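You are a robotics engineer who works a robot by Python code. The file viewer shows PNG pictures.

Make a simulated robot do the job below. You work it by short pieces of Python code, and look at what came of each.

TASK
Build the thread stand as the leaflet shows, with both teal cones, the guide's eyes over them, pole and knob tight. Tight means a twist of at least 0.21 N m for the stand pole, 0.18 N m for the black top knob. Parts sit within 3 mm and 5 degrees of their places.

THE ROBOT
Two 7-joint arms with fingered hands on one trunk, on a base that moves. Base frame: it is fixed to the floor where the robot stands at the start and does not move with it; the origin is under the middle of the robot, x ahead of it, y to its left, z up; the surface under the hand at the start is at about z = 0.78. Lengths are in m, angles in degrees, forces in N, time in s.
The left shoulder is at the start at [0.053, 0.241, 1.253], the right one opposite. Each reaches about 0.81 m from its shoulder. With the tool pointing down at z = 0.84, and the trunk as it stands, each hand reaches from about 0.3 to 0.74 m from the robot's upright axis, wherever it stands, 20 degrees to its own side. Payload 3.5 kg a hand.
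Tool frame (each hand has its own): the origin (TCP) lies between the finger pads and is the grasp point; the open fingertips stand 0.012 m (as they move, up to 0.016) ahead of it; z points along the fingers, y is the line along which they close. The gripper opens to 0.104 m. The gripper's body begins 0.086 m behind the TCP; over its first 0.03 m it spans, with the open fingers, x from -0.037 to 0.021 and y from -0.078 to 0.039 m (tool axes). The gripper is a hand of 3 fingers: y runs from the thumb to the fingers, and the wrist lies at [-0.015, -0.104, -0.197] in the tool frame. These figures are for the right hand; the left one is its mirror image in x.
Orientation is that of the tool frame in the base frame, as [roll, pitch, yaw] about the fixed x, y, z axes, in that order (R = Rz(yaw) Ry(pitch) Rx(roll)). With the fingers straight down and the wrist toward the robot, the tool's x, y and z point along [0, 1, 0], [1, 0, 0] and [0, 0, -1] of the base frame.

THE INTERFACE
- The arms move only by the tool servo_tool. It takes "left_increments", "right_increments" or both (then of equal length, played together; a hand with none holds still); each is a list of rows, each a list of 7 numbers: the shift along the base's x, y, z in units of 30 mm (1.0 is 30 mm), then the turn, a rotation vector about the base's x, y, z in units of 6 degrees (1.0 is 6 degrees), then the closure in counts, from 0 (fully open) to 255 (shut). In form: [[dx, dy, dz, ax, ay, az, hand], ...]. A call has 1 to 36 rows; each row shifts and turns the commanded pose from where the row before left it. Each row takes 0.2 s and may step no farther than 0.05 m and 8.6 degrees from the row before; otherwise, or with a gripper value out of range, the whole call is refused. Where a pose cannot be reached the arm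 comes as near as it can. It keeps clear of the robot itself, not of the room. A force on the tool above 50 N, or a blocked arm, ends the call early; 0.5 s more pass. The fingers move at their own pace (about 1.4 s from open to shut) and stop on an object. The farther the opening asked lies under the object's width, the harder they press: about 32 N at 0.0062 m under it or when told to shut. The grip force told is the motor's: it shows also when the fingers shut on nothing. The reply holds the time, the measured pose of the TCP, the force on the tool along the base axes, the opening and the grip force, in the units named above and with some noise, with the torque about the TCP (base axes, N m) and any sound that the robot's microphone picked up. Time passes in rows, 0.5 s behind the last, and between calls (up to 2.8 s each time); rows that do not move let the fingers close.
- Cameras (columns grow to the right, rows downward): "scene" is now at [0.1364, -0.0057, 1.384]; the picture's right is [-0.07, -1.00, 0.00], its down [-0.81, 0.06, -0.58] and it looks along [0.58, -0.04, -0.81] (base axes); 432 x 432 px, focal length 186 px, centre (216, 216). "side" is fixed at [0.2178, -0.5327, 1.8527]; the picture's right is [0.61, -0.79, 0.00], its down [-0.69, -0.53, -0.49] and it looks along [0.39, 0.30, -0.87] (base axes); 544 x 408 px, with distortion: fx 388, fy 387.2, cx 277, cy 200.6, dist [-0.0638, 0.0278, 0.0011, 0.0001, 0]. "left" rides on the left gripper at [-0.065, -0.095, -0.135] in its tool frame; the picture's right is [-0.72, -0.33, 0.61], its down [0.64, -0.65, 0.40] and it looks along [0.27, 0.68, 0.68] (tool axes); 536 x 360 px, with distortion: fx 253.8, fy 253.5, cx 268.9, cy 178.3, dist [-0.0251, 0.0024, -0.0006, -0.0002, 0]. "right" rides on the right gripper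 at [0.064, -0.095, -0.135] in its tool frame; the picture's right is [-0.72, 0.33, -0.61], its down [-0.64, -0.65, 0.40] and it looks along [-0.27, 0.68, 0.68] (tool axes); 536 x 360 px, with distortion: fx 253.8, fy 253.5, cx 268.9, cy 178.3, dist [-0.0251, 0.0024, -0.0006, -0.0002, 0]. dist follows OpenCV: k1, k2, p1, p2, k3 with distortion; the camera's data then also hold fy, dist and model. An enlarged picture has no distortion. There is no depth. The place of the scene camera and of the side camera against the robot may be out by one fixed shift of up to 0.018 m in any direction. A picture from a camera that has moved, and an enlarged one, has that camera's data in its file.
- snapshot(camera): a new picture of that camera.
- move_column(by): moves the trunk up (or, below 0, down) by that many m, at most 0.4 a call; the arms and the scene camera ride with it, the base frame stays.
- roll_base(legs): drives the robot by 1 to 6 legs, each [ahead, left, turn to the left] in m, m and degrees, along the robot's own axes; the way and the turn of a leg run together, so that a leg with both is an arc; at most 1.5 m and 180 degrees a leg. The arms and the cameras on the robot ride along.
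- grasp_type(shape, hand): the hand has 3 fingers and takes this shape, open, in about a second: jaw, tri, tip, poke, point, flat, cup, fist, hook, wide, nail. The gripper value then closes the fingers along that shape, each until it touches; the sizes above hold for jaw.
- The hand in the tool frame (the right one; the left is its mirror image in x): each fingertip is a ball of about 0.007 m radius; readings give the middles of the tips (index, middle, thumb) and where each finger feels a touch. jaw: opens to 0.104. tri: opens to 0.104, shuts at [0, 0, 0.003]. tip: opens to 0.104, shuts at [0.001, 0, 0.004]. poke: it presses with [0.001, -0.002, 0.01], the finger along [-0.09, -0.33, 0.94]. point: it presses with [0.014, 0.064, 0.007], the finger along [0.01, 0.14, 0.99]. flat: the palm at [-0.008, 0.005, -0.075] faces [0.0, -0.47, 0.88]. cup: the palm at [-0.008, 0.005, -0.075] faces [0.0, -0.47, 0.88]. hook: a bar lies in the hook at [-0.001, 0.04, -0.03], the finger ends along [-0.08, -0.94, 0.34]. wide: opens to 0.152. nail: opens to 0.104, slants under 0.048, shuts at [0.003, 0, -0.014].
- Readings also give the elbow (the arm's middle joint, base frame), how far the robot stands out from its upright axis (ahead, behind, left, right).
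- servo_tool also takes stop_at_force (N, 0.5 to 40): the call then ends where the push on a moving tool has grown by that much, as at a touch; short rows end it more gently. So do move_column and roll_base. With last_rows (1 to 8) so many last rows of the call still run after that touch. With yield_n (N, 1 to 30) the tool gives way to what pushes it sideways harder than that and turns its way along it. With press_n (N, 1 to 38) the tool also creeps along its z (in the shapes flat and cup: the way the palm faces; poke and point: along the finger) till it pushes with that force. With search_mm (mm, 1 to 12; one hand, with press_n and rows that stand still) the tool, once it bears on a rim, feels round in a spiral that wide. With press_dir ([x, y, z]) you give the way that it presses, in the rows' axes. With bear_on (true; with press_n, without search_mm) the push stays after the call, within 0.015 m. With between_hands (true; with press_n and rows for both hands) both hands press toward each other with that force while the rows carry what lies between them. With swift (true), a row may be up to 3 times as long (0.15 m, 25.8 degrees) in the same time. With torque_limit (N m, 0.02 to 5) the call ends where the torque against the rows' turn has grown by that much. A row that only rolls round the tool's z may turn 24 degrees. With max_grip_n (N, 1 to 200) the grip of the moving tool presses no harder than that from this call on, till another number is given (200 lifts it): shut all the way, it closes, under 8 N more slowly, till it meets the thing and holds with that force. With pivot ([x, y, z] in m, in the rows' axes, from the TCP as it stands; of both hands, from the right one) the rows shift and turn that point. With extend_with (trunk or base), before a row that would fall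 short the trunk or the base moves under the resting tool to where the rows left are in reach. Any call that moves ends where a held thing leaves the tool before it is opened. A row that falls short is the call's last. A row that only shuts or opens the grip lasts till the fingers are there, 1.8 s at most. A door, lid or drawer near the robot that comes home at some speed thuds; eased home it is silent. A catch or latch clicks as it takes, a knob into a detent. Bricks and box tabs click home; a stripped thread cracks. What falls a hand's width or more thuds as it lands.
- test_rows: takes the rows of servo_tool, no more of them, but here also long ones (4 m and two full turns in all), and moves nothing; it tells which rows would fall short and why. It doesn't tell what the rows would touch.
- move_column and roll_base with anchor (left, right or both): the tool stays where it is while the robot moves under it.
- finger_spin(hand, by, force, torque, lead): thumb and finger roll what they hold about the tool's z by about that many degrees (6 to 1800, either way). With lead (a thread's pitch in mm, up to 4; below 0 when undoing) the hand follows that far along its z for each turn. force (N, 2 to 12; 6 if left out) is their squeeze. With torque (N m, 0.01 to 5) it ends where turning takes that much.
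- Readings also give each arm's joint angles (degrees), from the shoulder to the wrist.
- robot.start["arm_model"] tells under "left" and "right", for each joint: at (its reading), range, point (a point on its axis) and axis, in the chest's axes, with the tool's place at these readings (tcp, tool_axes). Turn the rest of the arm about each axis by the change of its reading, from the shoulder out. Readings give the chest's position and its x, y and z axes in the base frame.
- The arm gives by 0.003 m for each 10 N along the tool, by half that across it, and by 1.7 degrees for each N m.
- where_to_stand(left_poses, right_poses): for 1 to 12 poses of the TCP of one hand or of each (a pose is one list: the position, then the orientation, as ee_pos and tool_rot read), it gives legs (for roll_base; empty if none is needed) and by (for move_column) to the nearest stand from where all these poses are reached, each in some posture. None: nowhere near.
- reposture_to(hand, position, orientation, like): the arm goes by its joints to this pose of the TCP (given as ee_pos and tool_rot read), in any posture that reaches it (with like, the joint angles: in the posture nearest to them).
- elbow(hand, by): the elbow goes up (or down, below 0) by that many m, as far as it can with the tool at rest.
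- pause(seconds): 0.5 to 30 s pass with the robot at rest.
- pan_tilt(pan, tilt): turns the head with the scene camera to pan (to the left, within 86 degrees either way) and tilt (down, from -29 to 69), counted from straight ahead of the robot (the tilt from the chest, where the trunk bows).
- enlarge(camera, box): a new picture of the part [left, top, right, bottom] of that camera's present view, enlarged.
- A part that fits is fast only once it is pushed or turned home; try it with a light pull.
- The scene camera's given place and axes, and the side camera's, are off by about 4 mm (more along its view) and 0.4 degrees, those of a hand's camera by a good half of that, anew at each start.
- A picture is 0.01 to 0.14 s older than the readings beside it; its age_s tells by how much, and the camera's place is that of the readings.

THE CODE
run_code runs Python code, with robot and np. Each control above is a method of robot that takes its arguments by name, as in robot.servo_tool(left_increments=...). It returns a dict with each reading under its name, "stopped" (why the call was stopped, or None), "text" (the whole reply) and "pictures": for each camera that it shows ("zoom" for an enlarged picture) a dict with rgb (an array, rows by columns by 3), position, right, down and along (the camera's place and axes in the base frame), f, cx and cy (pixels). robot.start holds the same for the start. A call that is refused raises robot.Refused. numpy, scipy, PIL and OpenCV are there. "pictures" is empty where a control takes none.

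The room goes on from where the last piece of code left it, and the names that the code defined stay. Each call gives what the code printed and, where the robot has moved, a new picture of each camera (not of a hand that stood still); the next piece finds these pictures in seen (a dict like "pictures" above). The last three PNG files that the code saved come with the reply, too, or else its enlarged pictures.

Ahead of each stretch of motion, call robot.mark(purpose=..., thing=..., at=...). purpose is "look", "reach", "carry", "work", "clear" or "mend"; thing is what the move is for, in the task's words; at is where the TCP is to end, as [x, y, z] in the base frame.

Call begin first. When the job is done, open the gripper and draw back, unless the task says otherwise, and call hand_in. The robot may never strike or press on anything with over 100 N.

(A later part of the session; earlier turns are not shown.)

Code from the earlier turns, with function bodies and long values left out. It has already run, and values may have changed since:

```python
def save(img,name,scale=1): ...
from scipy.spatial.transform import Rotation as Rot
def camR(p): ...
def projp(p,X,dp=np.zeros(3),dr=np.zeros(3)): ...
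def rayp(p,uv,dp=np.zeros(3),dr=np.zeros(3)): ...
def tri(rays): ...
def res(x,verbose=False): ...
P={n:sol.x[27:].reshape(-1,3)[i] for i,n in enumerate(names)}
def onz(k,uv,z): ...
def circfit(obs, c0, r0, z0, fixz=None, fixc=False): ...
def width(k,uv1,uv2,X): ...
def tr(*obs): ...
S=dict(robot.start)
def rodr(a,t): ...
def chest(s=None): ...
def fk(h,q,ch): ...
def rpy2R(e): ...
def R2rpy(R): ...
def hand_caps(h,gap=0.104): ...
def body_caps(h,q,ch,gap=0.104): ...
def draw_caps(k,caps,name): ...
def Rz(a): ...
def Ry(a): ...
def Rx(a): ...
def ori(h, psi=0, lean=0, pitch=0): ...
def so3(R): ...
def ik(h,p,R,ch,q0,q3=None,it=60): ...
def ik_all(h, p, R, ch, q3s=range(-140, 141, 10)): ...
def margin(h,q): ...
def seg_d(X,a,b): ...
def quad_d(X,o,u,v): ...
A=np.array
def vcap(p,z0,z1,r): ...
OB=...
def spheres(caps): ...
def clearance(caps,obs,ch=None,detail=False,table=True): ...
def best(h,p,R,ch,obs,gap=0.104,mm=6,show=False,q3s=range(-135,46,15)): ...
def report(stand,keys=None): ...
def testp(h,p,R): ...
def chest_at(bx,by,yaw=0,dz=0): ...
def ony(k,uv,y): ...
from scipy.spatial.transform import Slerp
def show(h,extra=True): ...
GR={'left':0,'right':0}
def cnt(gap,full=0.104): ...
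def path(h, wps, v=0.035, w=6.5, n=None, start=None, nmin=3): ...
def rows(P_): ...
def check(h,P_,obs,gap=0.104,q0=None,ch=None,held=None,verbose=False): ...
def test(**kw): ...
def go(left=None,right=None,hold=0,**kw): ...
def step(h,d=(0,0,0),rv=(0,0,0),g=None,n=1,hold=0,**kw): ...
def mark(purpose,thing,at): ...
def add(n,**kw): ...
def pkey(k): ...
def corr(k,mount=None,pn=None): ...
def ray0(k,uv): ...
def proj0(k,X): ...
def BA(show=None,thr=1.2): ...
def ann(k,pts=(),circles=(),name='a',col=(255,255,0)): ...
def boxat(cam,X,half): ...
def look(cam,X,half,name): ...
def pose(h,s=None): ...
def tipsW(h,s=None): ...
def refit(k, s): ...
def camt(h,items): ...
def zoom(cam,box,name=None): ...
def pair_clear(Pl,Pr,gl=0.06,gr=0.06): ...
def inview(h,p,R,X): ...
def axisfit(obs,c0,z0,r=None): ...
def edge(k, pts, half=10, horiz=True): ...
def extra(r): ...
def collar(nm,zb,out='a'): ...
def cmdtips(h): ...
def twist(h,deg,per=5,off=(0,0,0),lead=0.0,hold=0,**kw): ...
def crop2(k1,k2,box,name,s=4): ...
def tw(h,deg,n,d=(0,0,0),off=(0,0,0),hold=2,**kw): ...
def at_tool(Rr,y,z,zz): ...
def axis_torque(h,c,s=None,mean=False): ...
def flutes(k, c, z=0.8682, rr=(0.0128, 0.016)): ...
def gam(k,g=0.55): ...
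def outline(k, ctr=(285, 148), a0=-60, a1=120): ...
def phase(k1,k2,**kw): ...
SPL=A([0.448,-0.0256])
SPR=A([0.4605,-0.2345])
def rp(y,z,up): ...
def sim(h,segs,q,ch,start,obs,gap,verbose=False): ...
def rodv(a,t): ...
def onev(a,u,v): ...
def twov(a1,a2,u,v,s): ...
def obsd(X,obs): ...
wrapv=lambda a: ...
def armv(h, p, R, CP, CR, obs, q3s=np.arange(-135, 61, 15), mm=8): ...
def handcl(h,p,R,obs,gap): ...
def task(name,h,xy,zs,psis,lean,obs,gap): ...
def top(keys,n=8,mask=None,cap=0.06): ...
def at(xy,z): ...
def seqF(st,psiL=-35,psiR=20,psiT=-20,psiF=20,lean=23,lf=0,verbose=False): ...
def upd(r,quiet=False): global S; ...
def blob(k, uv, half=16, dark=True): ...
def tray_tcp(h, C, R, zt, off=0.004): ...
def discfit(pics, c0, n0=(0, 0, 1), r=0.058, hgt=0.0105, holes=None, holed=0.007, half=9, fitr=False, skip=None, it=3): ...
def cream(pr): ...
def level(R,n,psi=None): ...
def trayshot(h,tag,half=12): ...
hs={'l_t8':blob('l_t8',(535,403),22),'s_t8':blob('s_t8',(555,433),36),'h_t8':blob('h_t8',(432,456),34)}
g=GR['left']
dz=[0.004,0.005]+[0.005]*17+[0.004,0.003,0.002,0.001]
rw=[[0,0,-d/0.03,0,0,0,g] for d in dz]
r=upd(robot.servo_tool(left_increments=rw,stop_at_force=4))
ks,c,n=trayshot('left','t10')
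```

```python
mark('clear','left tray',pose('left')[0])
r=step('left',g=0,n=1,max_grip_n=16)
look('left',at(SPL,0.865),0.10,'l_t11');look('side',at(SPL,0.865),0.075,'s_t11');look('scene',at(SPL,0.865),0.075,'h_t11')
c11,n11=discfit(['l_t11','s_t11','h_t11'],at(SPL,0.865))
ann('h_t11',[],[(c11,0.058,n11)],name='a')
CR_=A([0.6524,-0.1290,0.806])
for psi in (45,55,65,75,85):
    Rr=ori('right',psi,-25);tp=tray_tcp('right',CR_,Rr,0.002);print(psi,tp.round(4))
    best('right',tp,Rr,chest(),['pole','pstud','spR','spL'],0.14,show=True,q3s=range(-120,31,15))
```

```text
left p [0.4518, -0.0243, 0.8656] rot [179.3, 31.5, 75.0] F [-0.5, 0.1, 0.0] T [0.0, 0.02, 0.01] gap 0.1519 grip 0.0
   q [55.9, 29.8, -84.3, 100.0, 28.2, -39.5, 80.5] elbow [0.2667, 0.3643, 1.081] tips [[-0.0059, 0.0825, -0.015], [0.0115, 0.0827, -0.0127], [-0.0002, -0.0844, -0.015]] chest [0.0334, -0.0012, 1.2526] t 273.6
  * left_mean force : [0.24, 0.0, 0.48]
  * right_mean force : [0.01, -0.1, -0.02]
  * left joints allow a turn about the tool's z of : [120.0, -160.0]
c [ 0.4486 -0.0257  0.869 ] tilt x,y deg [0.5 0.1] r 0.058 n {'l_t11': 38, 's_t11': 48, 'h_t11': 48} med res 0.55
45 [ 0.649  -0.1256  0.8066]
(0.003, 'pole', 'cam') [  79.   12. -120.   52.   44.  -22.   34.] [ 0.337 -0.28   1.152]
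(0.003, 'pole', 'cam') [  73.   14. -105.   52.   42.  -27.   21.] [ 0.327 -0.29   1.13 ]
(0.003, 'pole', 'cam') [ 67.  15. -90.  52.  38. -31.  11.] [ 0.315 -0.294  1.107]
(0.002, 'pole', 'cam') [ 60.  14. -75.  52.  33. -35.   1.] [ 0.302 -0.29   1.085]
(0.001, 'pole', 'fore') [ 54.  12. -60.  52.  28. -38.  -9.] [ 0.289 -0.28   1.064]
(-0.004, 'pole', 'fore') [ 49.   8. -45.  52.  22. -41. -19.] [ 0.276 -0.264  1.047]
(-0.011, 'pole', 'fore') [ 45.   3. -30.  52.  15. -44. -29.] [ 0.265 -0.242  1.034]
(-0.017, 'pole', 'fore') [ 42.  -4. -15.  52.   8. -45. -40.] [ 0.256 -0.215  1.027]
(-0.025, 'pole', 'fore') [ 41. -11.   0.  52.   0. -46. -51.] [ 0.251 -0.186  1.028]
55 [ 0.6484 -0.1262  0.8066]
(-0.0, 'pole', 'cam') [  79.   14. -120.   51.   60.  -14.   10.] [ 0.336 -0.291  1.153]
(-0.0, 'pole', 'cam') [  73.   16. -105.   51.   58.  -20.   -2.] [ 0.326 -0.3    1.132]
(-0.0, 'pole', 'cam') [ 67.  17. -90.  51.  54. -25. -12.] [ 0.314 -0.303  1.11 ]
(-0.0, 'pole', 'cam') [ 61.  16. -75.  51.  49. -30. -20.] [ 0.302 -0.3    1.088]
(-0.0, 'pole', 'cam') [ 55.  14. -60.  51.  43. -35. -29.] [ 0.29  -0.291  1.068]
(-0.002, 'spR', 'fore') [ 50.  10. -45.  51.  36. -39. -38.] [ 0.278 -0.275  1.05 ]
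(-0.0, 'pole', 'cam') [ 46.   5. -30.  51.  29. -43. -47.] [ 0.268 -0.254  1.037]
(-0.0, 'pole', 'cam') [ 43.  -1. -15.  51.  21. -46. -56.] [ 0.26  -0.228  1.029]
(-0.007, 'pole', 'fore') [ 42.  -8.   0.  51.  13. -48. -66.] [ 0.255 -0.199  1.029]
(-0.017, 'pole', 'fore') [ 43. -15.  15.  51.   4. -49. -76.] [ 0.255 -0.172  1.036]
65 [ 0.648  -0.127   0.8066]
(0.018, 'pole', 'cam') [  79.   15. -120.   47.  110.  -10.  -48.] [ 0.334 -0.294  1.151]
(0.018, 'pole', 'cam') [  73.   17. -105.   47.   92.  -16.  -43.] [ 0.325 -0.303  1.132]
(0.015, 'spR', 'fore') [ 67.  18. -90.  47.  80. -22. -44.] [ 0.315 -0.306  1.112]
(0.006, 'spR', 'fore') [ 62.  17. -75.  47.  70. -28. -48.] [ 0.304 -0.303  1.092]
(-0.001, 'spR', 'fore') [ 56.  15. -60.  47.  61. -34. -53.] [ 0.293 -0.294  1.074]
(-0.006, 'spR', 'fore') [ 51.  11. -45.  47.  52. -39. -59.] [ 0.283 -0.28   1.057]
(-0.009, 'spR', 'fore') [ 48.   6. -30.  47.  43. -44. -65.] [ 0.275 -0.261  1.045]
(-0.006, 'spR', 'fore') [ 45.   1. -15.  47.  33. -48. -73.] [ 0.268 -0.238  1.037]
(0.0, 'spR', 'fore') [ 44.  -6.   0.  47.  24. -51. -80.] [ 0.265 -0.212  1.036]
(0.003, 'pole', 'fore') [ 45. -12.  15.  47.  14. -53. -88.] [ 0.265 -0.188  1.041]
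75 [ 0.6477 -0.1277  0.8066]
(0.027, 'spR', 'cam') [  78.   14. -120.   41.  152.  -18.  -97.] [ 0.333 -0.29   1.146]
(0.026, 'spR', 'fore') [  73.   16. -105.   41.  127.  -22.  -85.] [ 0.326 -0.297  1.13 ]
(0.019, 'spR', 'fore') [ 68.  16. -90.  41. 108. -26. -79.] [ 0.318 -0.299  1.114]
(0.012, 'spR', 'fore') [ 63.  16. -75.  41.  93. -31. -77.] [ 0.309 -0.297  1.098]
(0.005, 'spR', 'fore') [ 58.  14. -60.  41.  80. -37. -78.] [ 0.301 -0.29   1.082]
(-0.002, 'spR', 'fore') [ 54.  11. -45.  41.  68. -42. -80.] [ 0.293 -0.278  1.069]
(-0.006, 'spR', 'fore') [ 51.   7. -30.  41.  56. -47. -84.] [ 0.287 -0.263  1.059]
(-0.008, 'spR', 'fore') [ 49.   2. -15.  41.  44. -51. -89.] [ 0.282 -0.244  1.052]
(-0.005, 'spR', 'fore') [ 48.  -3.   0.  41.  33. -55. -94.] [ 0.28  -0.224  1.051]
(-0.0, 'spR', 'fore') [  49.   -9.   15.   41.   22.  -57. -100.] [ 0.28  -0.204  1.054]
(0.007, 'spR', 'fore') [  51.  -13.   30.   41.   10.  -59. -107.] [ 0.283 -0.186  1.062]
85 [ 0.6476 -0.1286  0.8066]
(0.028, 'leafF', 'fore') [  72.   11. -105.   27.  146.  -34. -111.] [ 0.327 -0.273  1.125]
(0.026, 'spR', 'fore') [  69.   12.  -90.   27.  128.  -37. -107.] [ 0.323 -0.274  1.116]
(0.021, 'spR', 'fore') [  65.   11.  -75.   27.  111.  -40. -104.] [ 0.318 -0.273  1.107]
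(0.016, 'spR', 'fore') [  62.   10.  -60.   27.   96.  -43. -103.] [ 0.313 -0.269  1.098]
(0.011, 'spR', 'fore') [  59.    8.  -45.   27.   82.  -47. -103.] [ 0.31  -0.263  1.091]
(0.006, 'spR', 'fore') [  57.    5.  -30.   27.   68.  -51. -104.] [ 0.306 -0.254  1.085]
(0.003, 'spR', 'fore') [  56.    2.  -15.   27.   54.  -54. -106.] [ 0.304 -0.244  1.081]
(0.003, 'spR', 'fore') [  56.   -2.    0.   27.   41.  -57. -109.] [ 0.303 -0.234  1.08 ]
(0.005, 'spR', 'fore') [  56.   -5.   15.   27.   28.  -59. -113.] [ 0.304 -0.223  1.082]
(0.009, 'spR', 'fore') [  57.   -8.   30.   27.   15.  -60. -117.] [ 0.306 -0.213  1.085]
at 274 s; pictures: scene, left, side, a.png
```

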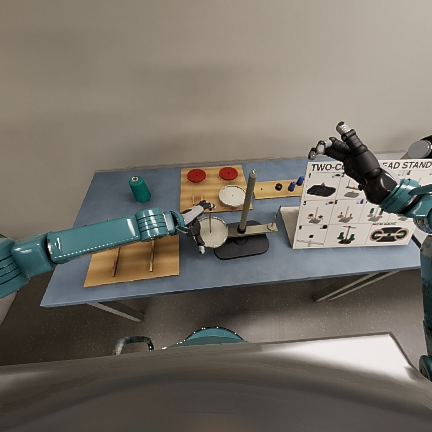

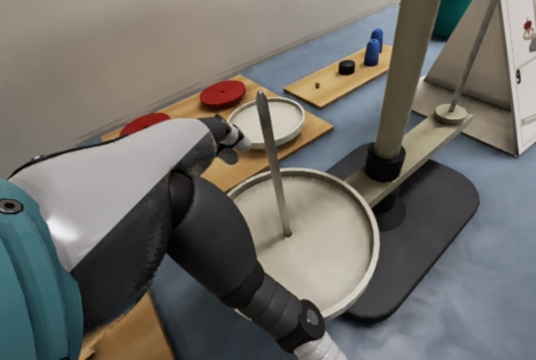

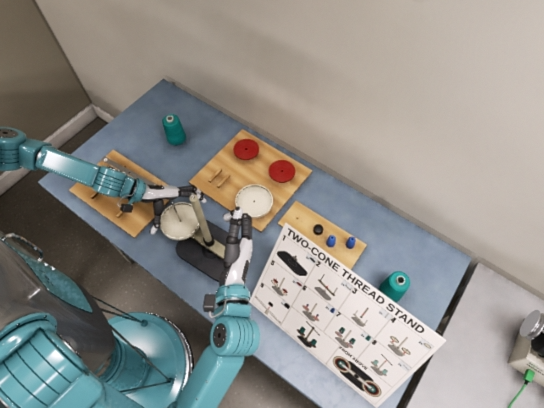

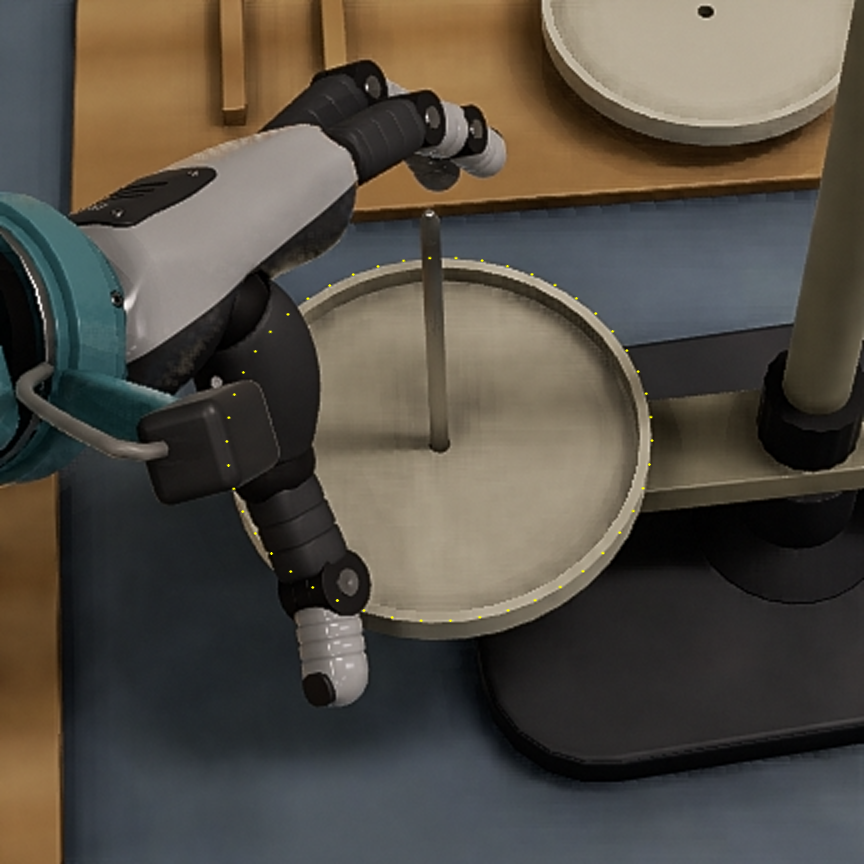

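```python
p,R=pose('left')
look('side',p+R@A([0,-0.01,-0.08]),0.06,'s_p');look('scene',p+R@A([0,-0.01,-0.08]),0.06,'h_p');look('left',p+R@A([0,0.0,-0.07]),0.06,'l_p')
# lines along which a spindle would pass for several leans (tray centre 3 mm to the open side)
for k,nm in (('s_p','a'),('h_p','b'),('l_p','c')):
    pts=[]
    for ln in (0,10,15,20):
        for s in np.arange(0.05,0.1051,0.005): pts.append(p+R@(A([-0.003,-0.002,0.002])+s*A([-np.sin(np.radians(ln)),0,-np.cos(np.radians(ln))])))
    ann(k,pts,name=nm)
for ln in (0,8,14):
  for psi in (0,10,20,30,40):
    Rr=ori('right',psi,ln);tp=tray_tcp('right',CR_,Rr,0.002);o=[]
    for q in ik_all('right',tp,Rr,chest(),range(-120,-29,15)):
        if q[5]<0: o.append((int(q[2]),int(q[3]),clearance(body_caps('right',q,chest(),0.14),['pole','pstud','spR'],chest(),table=False)[:2]))
    print(ln,psi,o)
```

```text
0 0 [(-120, 42, (0.01, 'pole')), (-105, 42, (0.011, 'pole')), (-90, 42, (0.01, 'pole')), (-75, 42, (0.008, 'pole')), (-60, 42, (0.003, 'pole')), (-45, 42, (-0.003, 'pole')), (-30, 42, (-0.011, 'pole'))]
0 10 [(-120, 42, (0.024, 'pole')), (-105, 42, (0.026, 'pole')), (-90, 42, (0.025, 'pole')), (-75, 42, (0.023, 'pole')), (-60, 42, (0.018, 'pole')), (-45, 42, (0.013, 'pole')), (-30, 42, (0.005, 'pole'))]
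0 20 [(-120, 38, (0.038, 'pole')), (-105, 38, (0.039, 'pole')), (-90, 38, (0.034, 'spR')), (-75, 38, (0.027, 'spR')), (-60, 38, (0.019, 'spR')), (-45, 38, (0.014, 'spR')), (-30, 38, (0.012, 'spR'))]
0 30 [(-120, 31, (0.038, 'pole')), (-105, 31, (0.038, 'pole')), (-90, 31, (0.036, 'spR')), (-75, 31, (0.03, 'spR')), (-60, 31, (0.023, 'spR')), (-45, 31, (0.018, 'spR')), (-30, 31, (0.014, 'spR'))]
0 40 []
8 0 [(-120, 45, (0.034, 'pole')), (-105, 45, (0.035, 'pole')), (-90, 45, (0.027, 'spR')), (-75, 45, (0.019, 'spR')), (-60, 45, (0.013, 'spR')), (-45, 45, (0.008, 'spR')), (-30, 45, (0.007, 'spR'))]
8 10 [(-120, 40, (0.042, 'spR')), (-105, 40, (0.035, 'spR')), (-90, 40, (0.028, 'spR')), (-75, 40, (0.021, 'spR')), (-60, 40, (0.015, 'spR')), (-45, 40, (0.008, 'spR')), (-30, 40, (0.005, 'spR'))]
8 20 [(-120, 30, (0.044, 'spR')), (-105, 30, (0.038, 'spR')), (-90, 30, (0.033, 'spR')), (-75, 30, (0.027, 'spR')), (-60, 30, (0.021, 'spR')), (-45, 30, (0.015, 'spR')), (-30, 30, (0.011, 'spR'))]
8 30 []
8 40 []
14 0 [(-120, 44, (0.033, 'spR')), (-105, 44, (0.028, 'spR')), (-90, 44, (0.02, 'spR')), (-75, 44, (0.013, 'spR')), (-60, 44, (0.005, 'spR')), (-45, 44, (-0.001, 'spR')), (-30, 44, (-0.004, 'spR'))]
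14 10 [(-120, 36, (0.038, 'spR')), (-105, 36, (0.032, 'spR')), (-90, 36, (0.026, 'spR')), (-75, 36, (0.019, 'spR')), (-60, 36, (0.012, 'spR')), (-45, 36, (0.007, 'spR')), (-30, 36, (0.002, 'spR'))]
14 20 [(-120, 15, (0.033, 'leafF')), (-105, 15, (0.032, 'leafF')), (-90, 15, (0.032, 'leafF')), (-75, 15, (0.029, 'spR')), (-60, 15, (0.026, 'spR')), (-45, 15, (0.023, 'spR')), (-30, 15, (0.02, 'spR'))]
14 30 []
14 40 []
at 274 s; pictures: a.png, b.png, c.png
```

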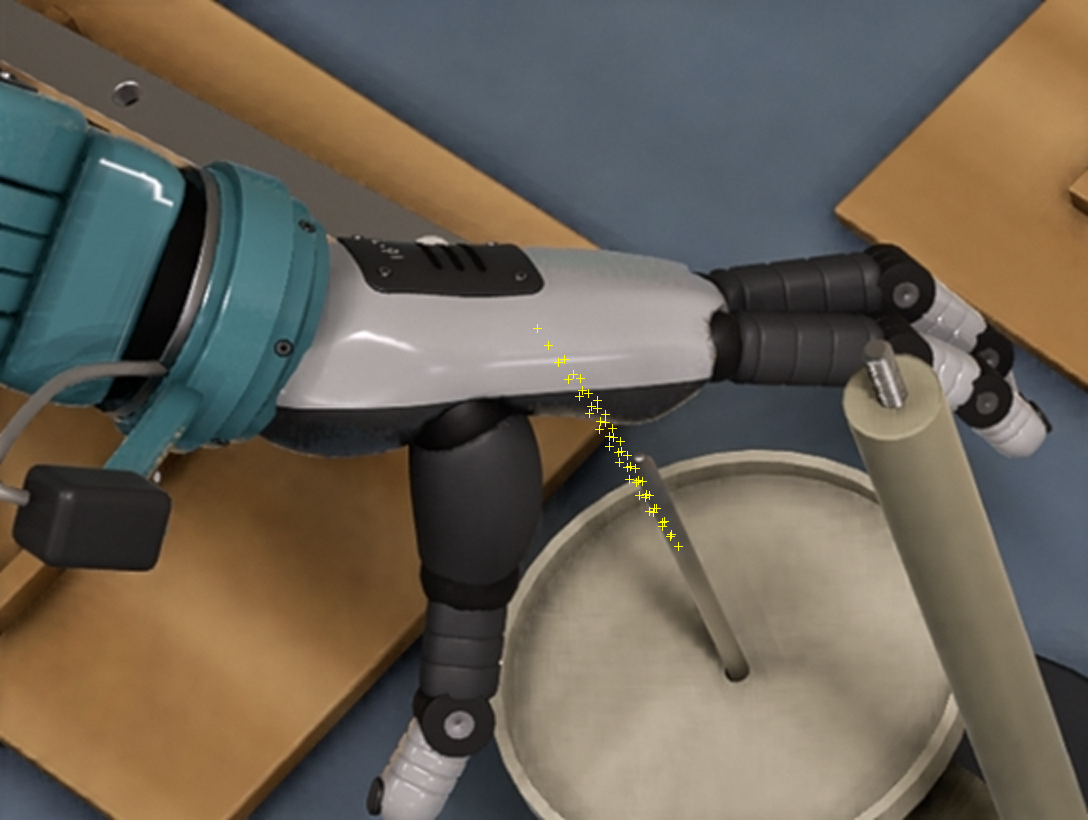

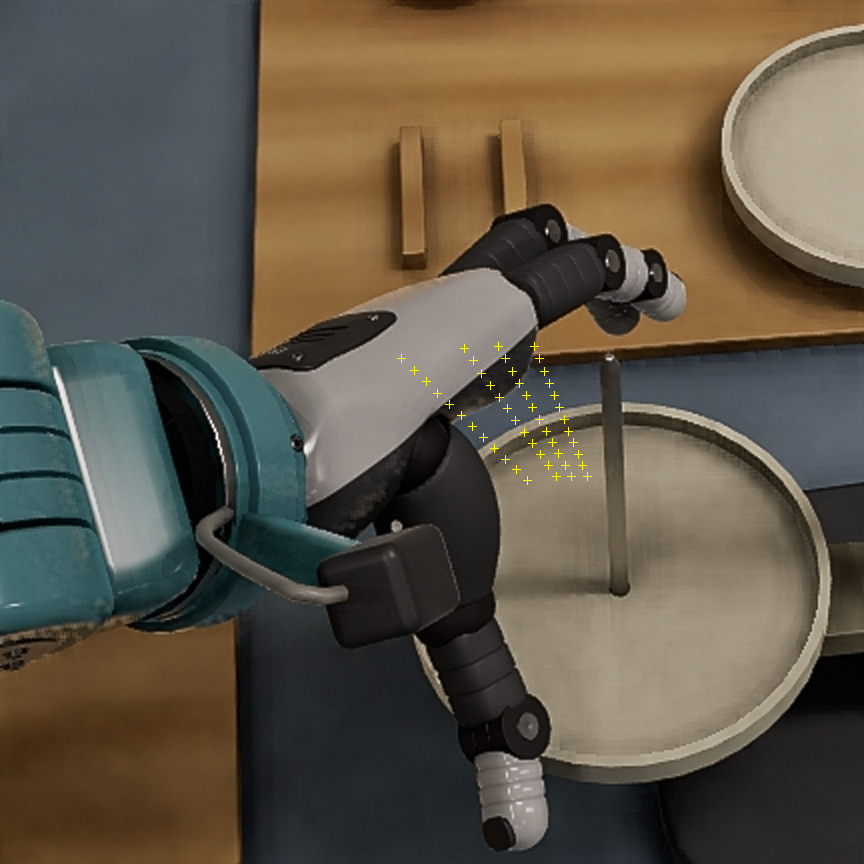

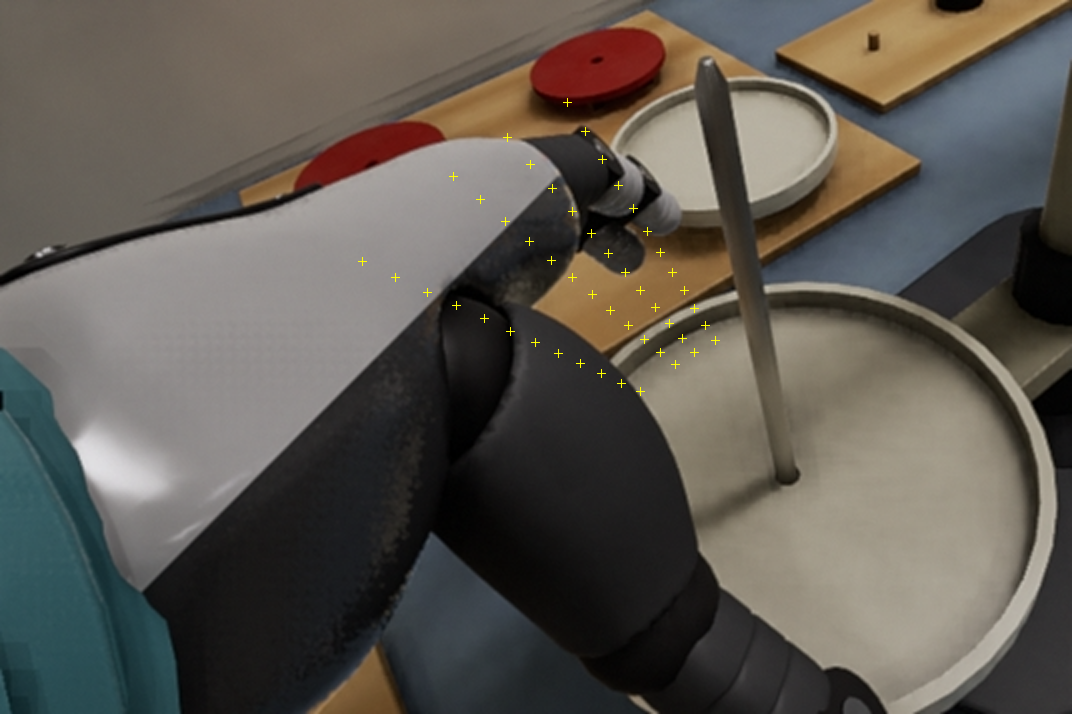

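```python
def ray_line(k,uv,k2,a,b):
    # point on the ray of uv (picture k) whose image in k2 lies on the line a-b
    o,d=ray0(k,uv);o2,da=ray0(k2,a);_,db=ray0(k2,b);nn=np.cross(da,db);return o+d*((o2-o)@nn)/(d@nn)
for uv in ((520,398),(580,393),(640,387),(700,380)):
    X=ray_line('s_p',uv,'l_p',(300,432),(555,180));X2=ray_line('s_p',uv,'h_p',(345,480),(533,330));print(((X-p)@R).round(4),((X2-p)@R).round(4))
```

```text
[-0.0183 -0.0147 -0.0975] [ 0.1129 -0.0054 -0.0364]
[-0.019  -0.0028 -0.0912] [ 0.0779  0.0053 -0.0453]
[-0.0192  0.0094 -0.0847] [ 0.021   0.0133 -0.0654]
[-0.0187  0.022  -0.078 ] [-0.0512  0.0185 -0.0938]
at 274 s; pictures: none, as the robot has not moved
```

```python
OB['trayL']=vcap(SPL,0.864,0.864,0.0)
Rr=ori('right',12,14);tp=tray_tcp('right',CR_,Rr,0.002,off=0.003);print(tp)
p,R=pose('right');obs=['pole','pstud','spR','spL']
def mid(Ra,Rb,f): return Slerp([0,1],Rot.from_matrix([Ra,Rb]))(f).as_matrix()
wps=[(A([0.45,-0.235,1.14]),mid(R,Rr,0.45),0),(A([0.54,-0.20,1.07]),mid(R,Rr,0.9),0),(A([0.62,-0.15,0.96]),Rr,0),(tp+[-0.005,-0.002,0.075],Rr,0)]
Pr=path('right',wps,v=0.03,w=6)
q=check('right',Pr,obs,gap=0.06,verbose=True)
P2=path('right',[(tp,Rr,0)],start=Pr[-1][:2]);q=check('right',P2,obs,gap=0.14,q0=q,verbose=True)
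```

```text
[ 0.6531 -0.1324  0.8086]
0 [ 0.411 -0.232  1.155] True (0.098, 'pstud', 'mid2') [ -3.  31.  25. 129.  96. -55.  47.] [ 0.044 -0.407  0.997]
1 [ 0.414 -0.233  1.155] True (0.098, 'pstud', 'mid2') [ -1.  34.  24. 128.  95. -56.  48.] [ 0.053 -0.42   1.006]
2 [ 0.419 -0.234  1.153] True (0.099, 'pstud', 'mid2') [  2.  38.  23. 127.  93. -58.  47.] [ 0.065 -0.436  1.019]
3 [ 0.425 -0.235  1.151] True (0.099, 'pstud', 'mid2') [  5.  42.  21. 126.  92. -60.  47.] [ 0.078 -0.45   1.032]
4 [ 0.433 -0.235  1.147] True (0.099, 'pstud', 'idx2') [  9.  45.  17. 125.  90. -62.  46.] [ 0.092 -0.462  1.046]
5 [ 0.441 -0.235  1.144] True (0.098, 'pstud', 'idx2') [ 13.  48.  13. 123.  89. -63.  46.] [ 0.107 -0.472  1.061]
6 [ 0.45  -0.235  1.14 ] True (0.098, 'pstud', 'idx2') [ 18.  51.   8. 122.  87. -65.  45.] [ 0.122 -0.479  1.076]
7 [ 0.461 -0.233  1.134] True (0.095, 'pole', 'th2') [ 24.  53.   2. 120.  84. -67.  44.] [ 0.139 -0.483  1.089]
8 [ 0.475 -0.229  1.125] True (0.087, 'pole', 'th2') [ 31.  53.  -5. 117.  81. -69.  43.] [ 0.159 -0.481  1.098]
9 [ 0.49  -0.223  1.113] True (0.078, 'pole', 'th2') [ 38.  52. -12. 115.  76. -72.  41.] [ 0.18  -0.474  1.104]
10 [ 0.507 -0.216  1.1  ] True (0.071, 'pole', 'th2') [ 44.  49. -19. 112.  72. -74.  39.] [ 0.202 -0.463  1.107]
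11 [ 0.524 -0.208  1.085] True (0.069, 'pole', 'th2') [ 48.  46. -25. 108.  67. -77.  37.] [ 0.222 -0.449  1.109]
12 [ 0.54 -0.2   1.07] True (0.071, 'pole', 'th2') [ 52.  42. -30. 105.  62. -78.  35.] [ 0.24  -0.435  1.111]
13 [ 0.556 -0.191  1.053] True (0.074, 'pole', 'th2') [ 54.  39. -33. 101.  59. -77.  33.] [ 0.251 -0.422  1.108]
14 [ 0.573 -0.181  1.033] True (0.061, 'pstud', 'cam') [ 55.  36. -35.  96.  56. -75.  31.] [ 0.261 -0.406  1.103]
15 [ 0.59  -0.169  1.01 ] True (0.04, 'pstud', 'cam') [ 55.  33. -38.  90.  53. -72.  28.] [ 0.27  -0.389  1.099]
16 [ 0.606 -0.159  0.985] True (0.027, 'pstud', 'cam') [ 56.  29. -40.  84.  50. -70.  26.] [ 0.278 -0.372  1.095]
17 [ 0.62  -0.15   0.961] True (0.027, 'pole', 'cam') [ 57.  26. -42.  78.  48. -66.  24.] [ 0.285 -0.356  1.092]
18 [ 0.631 -0.144  0.936] True (0.032, 'pole', 'cam') [ 56.  23. -43.  71.  47. -62.  21.] [ 0.289 -0.341  1.088]
19 [ 0.641 -0.138  0.909] True (0.042, 'pole', 'cam') [ 56.  20. -44.  64.  47. -58.  18.] [ 0.292 -0.326  1.085]
20 [ 0.646 -0.135  0.89 ] True (0.045, 'leafB', 'fore') [ 56.  18. -44.  59.  47. -54.  16.] [ 0.295 -0.315  1.083]
21 [ 0.648 -0.134  0.884] True (0.044, 'leafB', 'fore') [ 56.  17. -44.  57.  47. -53.  15.] [ 0.295 -0.311  1.083]
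rows 22 min clearance ((0.027, 'pole', 'cam'), 17, True) ik fails [] end q [ 56.  17. -44.  57.  47. -53.  15.] elbow [ 0.295 -0.311  1.083]
0 [ 0.649 -0.134  0.876] True (0.043, 'leafB', 'fore') [ 56.  16. -44.  55.  48. -52.  14.] [ 0.295 -0.308  1.081]
1 [ 0.65  -0.134  0.856] True (0.039, 'spR', 'fore') [ 56.  15. -44.  51.  48. -49.  11.] [ 0.296 -0.3    1.079]
2 [ 0.652 -0.133  0.831] True (0.022, 'spR', 'fore') [ 56.  12. -44.  44.  50. -44.   7.] [ 0.298 -0.286  1.077]
3 [ 0.653 -0.133  0.814] True (0.011, 'spR', 'fore') [ 57.  10. -44.  37.  52. -41.   2.] [ 0.301 -0.274  1.079]
4 [ 0.653 -0.132  0.809] True (0.008, 'spR', 'fore') [ 57.   9. -44.  34.  53. -40.   0.] [ 0.302 -0.268  1.08 ]
rows 5 min clearance ((0.008, 'spR', 'fore'), 4, True) ik fails [] end q [ 57.   9. -44.  34.  53. -40.   0.] elbow [ 0.302 -0.268  1.08 ]
at 274 s; pictures: none, as the robot has not moved
```

```python
def jsim(h,qa,qb,obs,gap=0.06,ch=None,n=16,verbose=True):
    ch=ch or chest();w=[]
    for f in np.linspace(0,1,n):
        q=A(qa)*(1-f)+A(qb)*f;pp,RR,pts,_=fk(h,q,ch);cl=clearance(body_caps(h,q,ch,gap),obs,ch);w.append(cl)
        if verbose: print(round(f,2),pp.round(3),cl,pts[3].round(2))
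    print('min',min(w))
q0=A(S['right_joint angles'])
for tgt,q3 in ((A([0.58,-0.19,1.03]),-95),(A([0.54,-0.21,1.09]),-90)):
    qs=[q for q in ik_all('right',tgt,Rr,chest(),[q3]) if q[5]<0];print(tgt,[q.round(0) for q in qs])
    jsim('right',q0,qs[0],obs,n=12)
    P2=path('right',[(A([0.625,-0.155,0.95]),Rr,0),(tp+[-0.005,-0.004,0.075],Rr,0),(tp,Rr,0)],start=(tgt,Rr));q=check('right',P2,obs,gap=0.13,q0=qs[0],verbose=True)
```

```text
[ 0.58 -0.19  1.03] [array([ 94.,  48., -95.,  93.,  76., -47.,  43.])]
0.0 [ 0.41  -0.232  1.155] (0.097, 'pstud', 'mid2') [ 0.04 -0.4   0.99]
0.09 [ 0.428 -0.189  1.16 ] (0.057, 'pstud', 'mid2') [ 0.08 -0.4   1.  ]
0.18 [ 0.441 -0.146  1.162] (0.036, 'pstud', 'mid2') [ 0.12 -0.41  1.01]
0.27 [ 0.45  -0.107  1.158] (0.046, 'pstud', 'mid2') [ 0.16 -0.41  1.02]
0.36 [ 0.456 -0.075  1.148] (0.033, 'pstud', 'th1') [ 0.19 -0.41  1.04]
0.45 [ 0.463 -0.052  1.132] (0.024, 'pstud', 'th1') [ 0.22 -0.42  1.07]
0.55 [ 0.472 -0.04   1.111] (0.021, 'pstud', 'th1') [ 0.24 -0.42  1.09]
0.64 [ 0.486 -0.041  1.088] (0.019, 'pstud', 'th1') [ 0.26 -0.43  1.12]
0.73 [ 0.505 -0.057  1.065] (0.018, 'pole', 'th1') [ 0.27 -0.43  1.15]
0.82 [ 0.528 -0.088  1.046] (0.025, 'pole', 'th1') [ 0.28 -0.44  1.18]
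0.91 [ 0.554 -0.132  1.034] (0.045, 'pole', 'th2') [ 0.28 -0.44  1.22]
1.0 [ 0.58 -0.19  1.03] (0.059, 'pstud', 'cam') [ 0.27 -0.45  1.25]
min (0.018, 'pole', 'th1')
0 [ 0.585 -0.186  1.023] True (0.052, 'pstud', 'cam') [ 94.  47. -95.  92.  76. -46.  43.] [ 0.279 -0.443  1.242]
1 [ 0.597 -0.177  1.004] True (0.039, 'pstud', 'cam') [ 92.  44. -96.  87.  75. -44.  43.] [ 0.29  -0.43   1.233]
2 [ 0.611 -0.166  0.979] True (0.029, 'pstud', 'cam') [ 89.  40. -96.  82.  74. -41.  42.] [ 0.302 -0.412  1.221]
3 [ 0.624 -0.156  0.953] True (0.03, 'pole', 'cam') [ 86.  36. -97.  76.  75. -39.  40.] [ 0.311 -0.394  1.207]
4 [ 0.636 -0.146  0.926] True (0.037, 'pole', 'cam') [ 83.  31. -97.  68.  76. -36.  37.] [ 0.32  -0.373  1.191]
5 [ 0.646 -0.138  0.897] True (0.047, 'leafB', 'fore') [ 80.  27. -97.  60.  78. -33.  33.] [ 0.325 -0.351  1.174]
6 [ 0.65  -0.135  0.868] True (0.037, 'leafB', 'fore') [ 77.  23. -96.  53.  80. -30.  27.] [ 0.326 -0.333  1.157]
7 [ 0.652 -0.133  0.837] True (0.034, 'leafF', 'fore') [ 73.  19. -94.  45.  85. -28.  20.] [ 0.325 -0.312  1.137]
8 [ 0.653 -0.132  0.816] True (0.033, 'spR', 'fore') [ 70.  15. -92.  37.  89. -27.  11.] [ 0.323 -0.293  1.123]
9 [ 0.653 -0.132  0.809] True (0.027, 'spR', 'fore') [ 69.  14. -91.  34.  91. -26.   8.] [ 0.322 -0.286  1.118]
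rows 10 min clearance ((0.027, 'spR', 'fore'), 9, True) ik fails [] end q [ 69.  14. -91.  34.  91. -26.   8.] elbow [ 0.322 -0.286  1.118]
[ 0.54 -0.21  1.09] [array([ 99.,  57., -90., 104.,  79., -56.,  44.])]
0.0 [ 0.41  -0.232  1.155] (0.097, 'pstud', 'mid2') [ 0.04 -0.4   0.99]
0.09 [ 0.423 -0.188  1.166] (0.059, 'pstud', 'mid2') [ 0.08 -0.41  1.  ]
0.18 [ 0.431 -0.146  1.173] (0.043, 'pstud', 'mid2') [ 0.12 -0.41  1.01]
0.27 [ 0.435 -0.111  1.173] (0.051, 'pstud', 'mid2') [ 0.16 -0.42  1.03]
0.36 [ 0.438 -0.084  1.167] (0.058, 'pstud', 'backM') [ 0.19 -0.43  1.06]
0.45 [ 0.443 -0.067  1.156] (0.053, 'pstud', 'th1') [ 0.22 -0.43  1.08]
0.55 [ 0.451 -0.061  1.141] (0.044, 'pstud', 'th1') [ 0.24 -0.44  1.11]
0.64 [ 0.463 -0.067  1.124] (0.032, 'pstud', 'th1') [ 0.25 -0.45  1.14]
0.73 [ 0.48  -0.086  1.109] (0.01, 'pstud', 'th2') [ 0.26 -0.45  1.18]
0.82 [ 0.5   -0.117  1.097] (-0.008, 'pole', 'th2') [ 0.26 -0.46  1.21]
0.91 [ 0.521 -0.159  1.091] (0.03, 'pole', 'th2') [ 0.25 -0.47  1.24]
1.0 [ 0.54 -0.21  1.09] (0.08, 'pole', 'th2') [ 0.24 -0.48  1.26]
min (-0.008, 'pole', 'th2')
0 [ 0.546 -0.206  1.082] True (0.074, 'pole', 'th2') [ 98.  56. -90. 103.  79. -55.  44.] [ 0.247 -0.474  1.261]
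1 [ 0.561 -0.198  1.064] True (0.07, 'pole', 'th2') [ 96.  52. -91.  99.  77. -52.  44.] [ 0.26  -0.463  1.254]
2 [ 0.578 -0.187  1.038] True (0.064, 'pstud', 'cam') [ 94.  49. -92.  94.  75. -49.  44.] [ 0.274 -0.449  1.243]
3 [ 0.594 -0.177  1.012] True (0.043, 'pstud', 'cam') [ 91.  45. -93.  89.  74. -46.  43.] [ 0.287 -0.433  1.232]
4 [ 0.608 -0.167  0.986] True (0.03, 'pstud', 'cam') [ 88.  41. -94.  83.  73. -43.  42.] [ 0.299 -0.416  1.219]
5 [ 0.621 -0.158  0.958] True (0.029, 'pole', 'cam') [ 86.  36. -94.  77.  73. -40.  40.] [ 0.309 -0.398  1.205]
6 [ 0.634 -0.148  0.93 ] True (0.035, 'pole', 'cam') [ 83.  32. -95.  70.  74. -37.  37.] [ 0.317 -0.377  1.19 ]
7 [ 0.645 -0.139  0.901] True (0.046, 'pole', 'cam') [ 80.  27. -95.  61.  76. -34.  33.] [ 0.324 -0.354  1.173]
8 [ 0.65  -0.135  0.87 ] True (0.037, 'leafB', 'fore') [ 76.  23. -94.  54.  79. -31.  28.] [ 0.325 -0.335  1.155]
9 [ 0.652 -0.133  0.838] True (0.034, 'leafF', 'fore') [ 72.  19. -93.  45.  83. -29.  20.] [ 0.324 -0.313  1.136]
10 [ 0.653 -0.132  0.816] True (0.033, 'spR', 'fore') [ 70.  15. -90.  37.  88. -27.  12.] [ 0.322 -0.293  1.121]
11 [ 0.653 -0.132  0.809] True (0.026, 'spR', 'fore') [ 69.  14. -89.  34.  89. -27.   8.] [ 0.321 -0.286  1.116]
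rows 12 min clearance ((0.026, 'spR', 'fore'), 11, True) ik fails [] end q [ 69.  14. -89.  34.  89. -27.   8.] elbow [ 0.321 -0.286  1.116]
at 274 s; pictures: none, as the robot has not moved
```

```python
OB['trayL']=(at(SPL,0.812),at(SPL,0.812),0.0)
def ring(c,z,r,rr,n=16): return [(at(A(c[:2])+r*A([np.cos(t),np.sin(t)]),z),)*2+(rr,) for t in np.linspace(0,2*np.pi,n,endpoint=False)]
for i,o in enumerate(ring(SPL,0.863,0.052,0.008)): OB['tL%d'%i]=o
TL=['tL%d'%i for i in range(16)]
p,R=pose('right')
wps=[(A([0.45,-0.235,1.145]),mid(R,Rr,0.45),0),(A([0.55,-0.21,1.085]),mid(R,Rr,0.9),0),(A([0.632,-0.165,0.98]),Rr,0),(tp+[-0.003,-0.004,0.078],Rr,0)]
Pr=path('right',wps,v=0.03,w=6)
q=check('right',Pr,obs,gap=0.06);test(right=Pr)
pl,Rl=pose('left');RL=ori('left',0,0)
Pl=path('left',[(pl+[0.004,0.015,0.03],Rl,0),(A([0.475,0.04,0.93]),mid(Rl,RL,0.25),10),(A([0.56,0.08,0.945]),mid(Rl,RL,0.7),60),(A([0.645,0.085,0.93]),RL,80)],n=len(Pr)-1)
check('left',Pl,['pole','spL','coneL']+TL,gap=0.15,verbose=True);test(left=Pl);pair_clear(Pl,Pr,0.14,0.06)
```

```text
rows 22 min clearance ((0.043, 'leafB', 'fore'), 20, True) ik fails [] end q [ 57.  17. -45.  57.  48. -53.  15.] elbow [ 0.297 -0.312  1.085]
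every row is in reach
0 [ 0.453 -0.024  0.869] True (0.006, 'tL7', 'th2') [ 56.  30. -84. 101.  29. -40.  80.] [0.269 0.367 1.081]
1 [ 0.454 -0.02   0.879] True (0.012, 'tL7', 'th2') [ 58.  31. -84. 103.  30. -41.  80.] [0.27  0.372 1.087]
2 [ 0.456 -0.013  0.891] True (0.019, 'tL7', 'th2') [ 59.  33. -84. 104.  32. -41.  80.] [0.272 0.379 1.094]
3 [ 0.458 -0.004  0.901] True (0.028, 'tL7', 'th2') [ 60.  34. -84. 106.  33. -44.  80.] [0.273 0.385 1.102]
4 [0.461 0.007 0.91 ] True (0.038, 'tL6', 'th2') [ 62.  36. -84. 108.  34. -46.  80.] [0.274 0.391 1.11 ]
5 [0.465 0.019 0.919] True (0.047, 'tL6', 'th2') [ 64.  37. -83. 109.  36. -48.  79.] [0.275 0.398 1.119]
6 [0.47  0.031 0.926] True (0.056, 'tL6', 'th2') [ 65.  38. -83. 110.  37. -50.  79.] [0.276 0.403 1.126]
7 [0.475 0.041 0.93 ] True (0.063, 'tL5', 'th2') [ 67.  39. -83. 110.  38. -52.  78.] [0.277 0.405 1.132]
8 [0.483 0.048 0.934] True (0.066, 'tL5', 'th2') [ 68.  38. -83. 110.  39. -54.  78.] [0.281 0.404 1.138]
9 [0.494 0.056 0.937] True (0.069, 'tL5', 'th2') [ 70.  38. -84. 108.  40. -56.  77.] [0.285 0.402 1.143]
10 [0.507 0.063 0.94 ] True (0.074, 'tL4', 'th2') [ 71.  37. -84. 106.  41. -58.  75.] [0.29  0.399 1.148]
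11 [0.521 0.07  0.942] True (0.077, 'tL4', 'th2') [ 73.  36. -84. 104.  42. -59.  74.] [0.295 0.393 1.153]
12 [0.536 0.075 0.944] True (0.08, 'tL4', 'th2') [ 74.  34. -84. 101.  43. -60.  73.] [0.301 0.386 1.158]
13 [0.55  0.078 0.945] True (0.084, 'tL3', 'th2') [ 75.  33. -85.  97.  43. -61.  71.] [0.308 0.378 1.161]
14 [0.564 0.08  0.945] True (0.086, 'tL3', 'th2') [ 76.  31. -85.  94.  44. -62.  70.] [0.314 0.368 1.164]
15 [0.577 0.082 0.944] True (0.088, 'tL3', 'th2') [ 77.  28. -85.  90.  44. -63.  69.] [0.319 0.358 1.166]
16 [0.59  0.083 0.943] True (0.091, 'tL3', 'th2') [ 78.  26. -86.  86.  44. -63.  67.] [0.324 0.347 1.168]
17 [0.604 0.084 0.941] True (0.095, 'tL2', 'th2') [ 78.  24. -86.  81.  44. -62.  66.] [0.329 0.335 1.169]
18 [0.618 0.084 0.938] True (0.099, 'tL2', 'th2') [ 79.  21. -86.  76.  45. -62.  64.] [0.333 0.322 1.17 ]
19 [0.632 0.085 0.934] True (0.103, 'tL2', 'th2') [ 79.  18. -87.  70.  45. -61.  62.] [0.338 0.307 1.171]
20 [0.642 0.085 0.931] True (0.106, 'tL2', 'th2') [ 79.  16. -87.  66.  45. -61.  61.] [0.34  0.295 1.171]
21 [0.645 0.085 0.93 ] True (0.108, 'tL2', 'th2') [ 80.  15. -87.  64.  45. -60.  60.] [0.341 0.291 1.171]
rows 22 min clearance ((0.006, 'tL7', 'th2'), 0, True) ik fails [] end q [ 80.  15. -87.  64.  45. -60.  60.] elbow [0.341 0.291 1.171]
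every row is in reach
between arms (0.093, 'cam', 'cam') at row 21
at 274 s; pictures: scene, side
```

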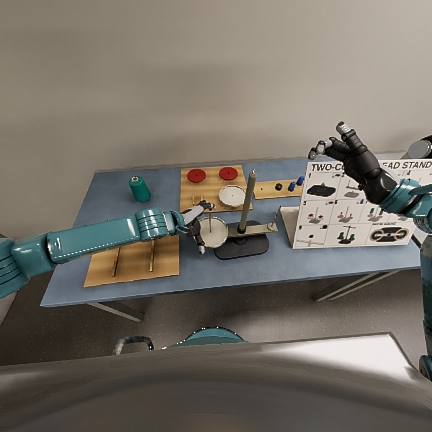

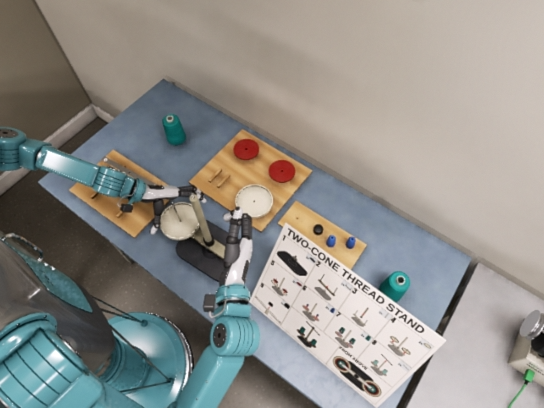

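```python
mark('reach','right tray',tp)
r=go(left=Pl,right=Pr)
r=upd(robot.grasp_type(shape='wide',hand='right'));GR['right']=0;show('right')
q=A(S['right_joint angles']);p,R=pose('right')
for q3 in (-60,-75,-90,-105,-120):
    q1,ok=ik('right',p,R,chest(),q,q3=q3);q=q1;print(q3,ok,q1.round(0),fk('right',q1,chest())[2][3].round(3),clearance(body_caps('right',q1,chest(),0.15),obs,chest()))
look('right',CR_+[0,0,0.02],0.12,'r_u1');ann('r_u1',[P['trayR'],P['feltR'],P['feltL']],[(at(P['trayR'],0.8114),0.058,[0,0,1])],name='a')
look('side',at(SPR,0.95),0.16,'s_u1');ann('s_u1',[at(SPR,0.9665),at(SPR,0.855)],name='b')
```

```text
left p [0.6439, 0.0881, 0.9291] rot [-179.8, 0.1, 89.7] F [0.5, -0.1, -0.1] T [0.03, -0.01, 0.02] gap 0.1051 grip 0.0
   q [78.7, 15.7, -85.8, 64.8, 44.5, -60.7, 59.3] elbow [0.3419, 0.2933, 1.1693] tips [[-0.0062, 0.0591, 0.0027], [0.0112, 0.0597, 0.0028], [0.0005, -0.0602, 0.0003]] chest [0.0333, -0.0012, 1.2529] t 278.5
right p [0.6504, -0.1343, 0.887] rot [179.9, -14.1, 102.0] F [-0.3, 0.5, 0.0] T [0.0, 0.01, 0.03] gap 0.0398 grip 0.0
   q [56.5, 16.6, -43.2, 56.5, 47.2, -53.4, 13.8] elbow [0.2964, -0.308, 1.0846] tips [[0.009, 0.0332, -0.0158], [-0.0104, 0.0371, -0.0099], [0.0487, 0.0483, -0.0417]] chest [0.0333, -0.0012, 1.2529] t 278.5
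  * left joints allow a turn about the tool's z of : [60.0, -50.0]
  * right joints allow a turn about the tool's z of : [70.0, -30.0]
right p [0.6506, -0.1342, 0.8872] rot [179.9, -14.1, 102.0] F [-0.4, 0.0, -0.5] T [0.0, 0.02, 0.0] gap 0.1277 grip 0.0
   q [56.6, 16.6, -43.2, 56.5, 47.2, -53.4, 13.8] elbow [0.2964, -0.308, 1.0846] tips [[0.0058, 0.0815, -0.0146], [-0.0113, 0.0798, -0.0116], [0.0076, -0.0763, -0.009]] chest [0.0333, -0.0012, 1.2529] t 279.4
-60 True [ 63.  21. -60.  56.  57. -47.  20.] [ 0.306 -0.328  1.108] (0.041, 'leafB', 'fore')
-75 True [ 69.  24. -75.  56.  66. -41.  25.] [ 0.315 -0.338  1.132] (0.041, 'leafB', 'fore')
-90 True [ 76.  25. -90.  56.  76. -35.  29.] [ 0.324 -0.341  1.157] (0.042, 'leafB', 'fore')
-105 True [  83.   24. -105.   56.   86.  -28.   31.] [ 0.332 -0.338  1.182] (0.046, 'leafB', 'fore')
-120 True [  89.   21. -120.   56.   98.  -21.   30.] [ 0.34  -0.328  1.206] (0.049, 'leafB', 'fore')
at 280 s; pictures: scene, right, left, side, a.png, b.png
```

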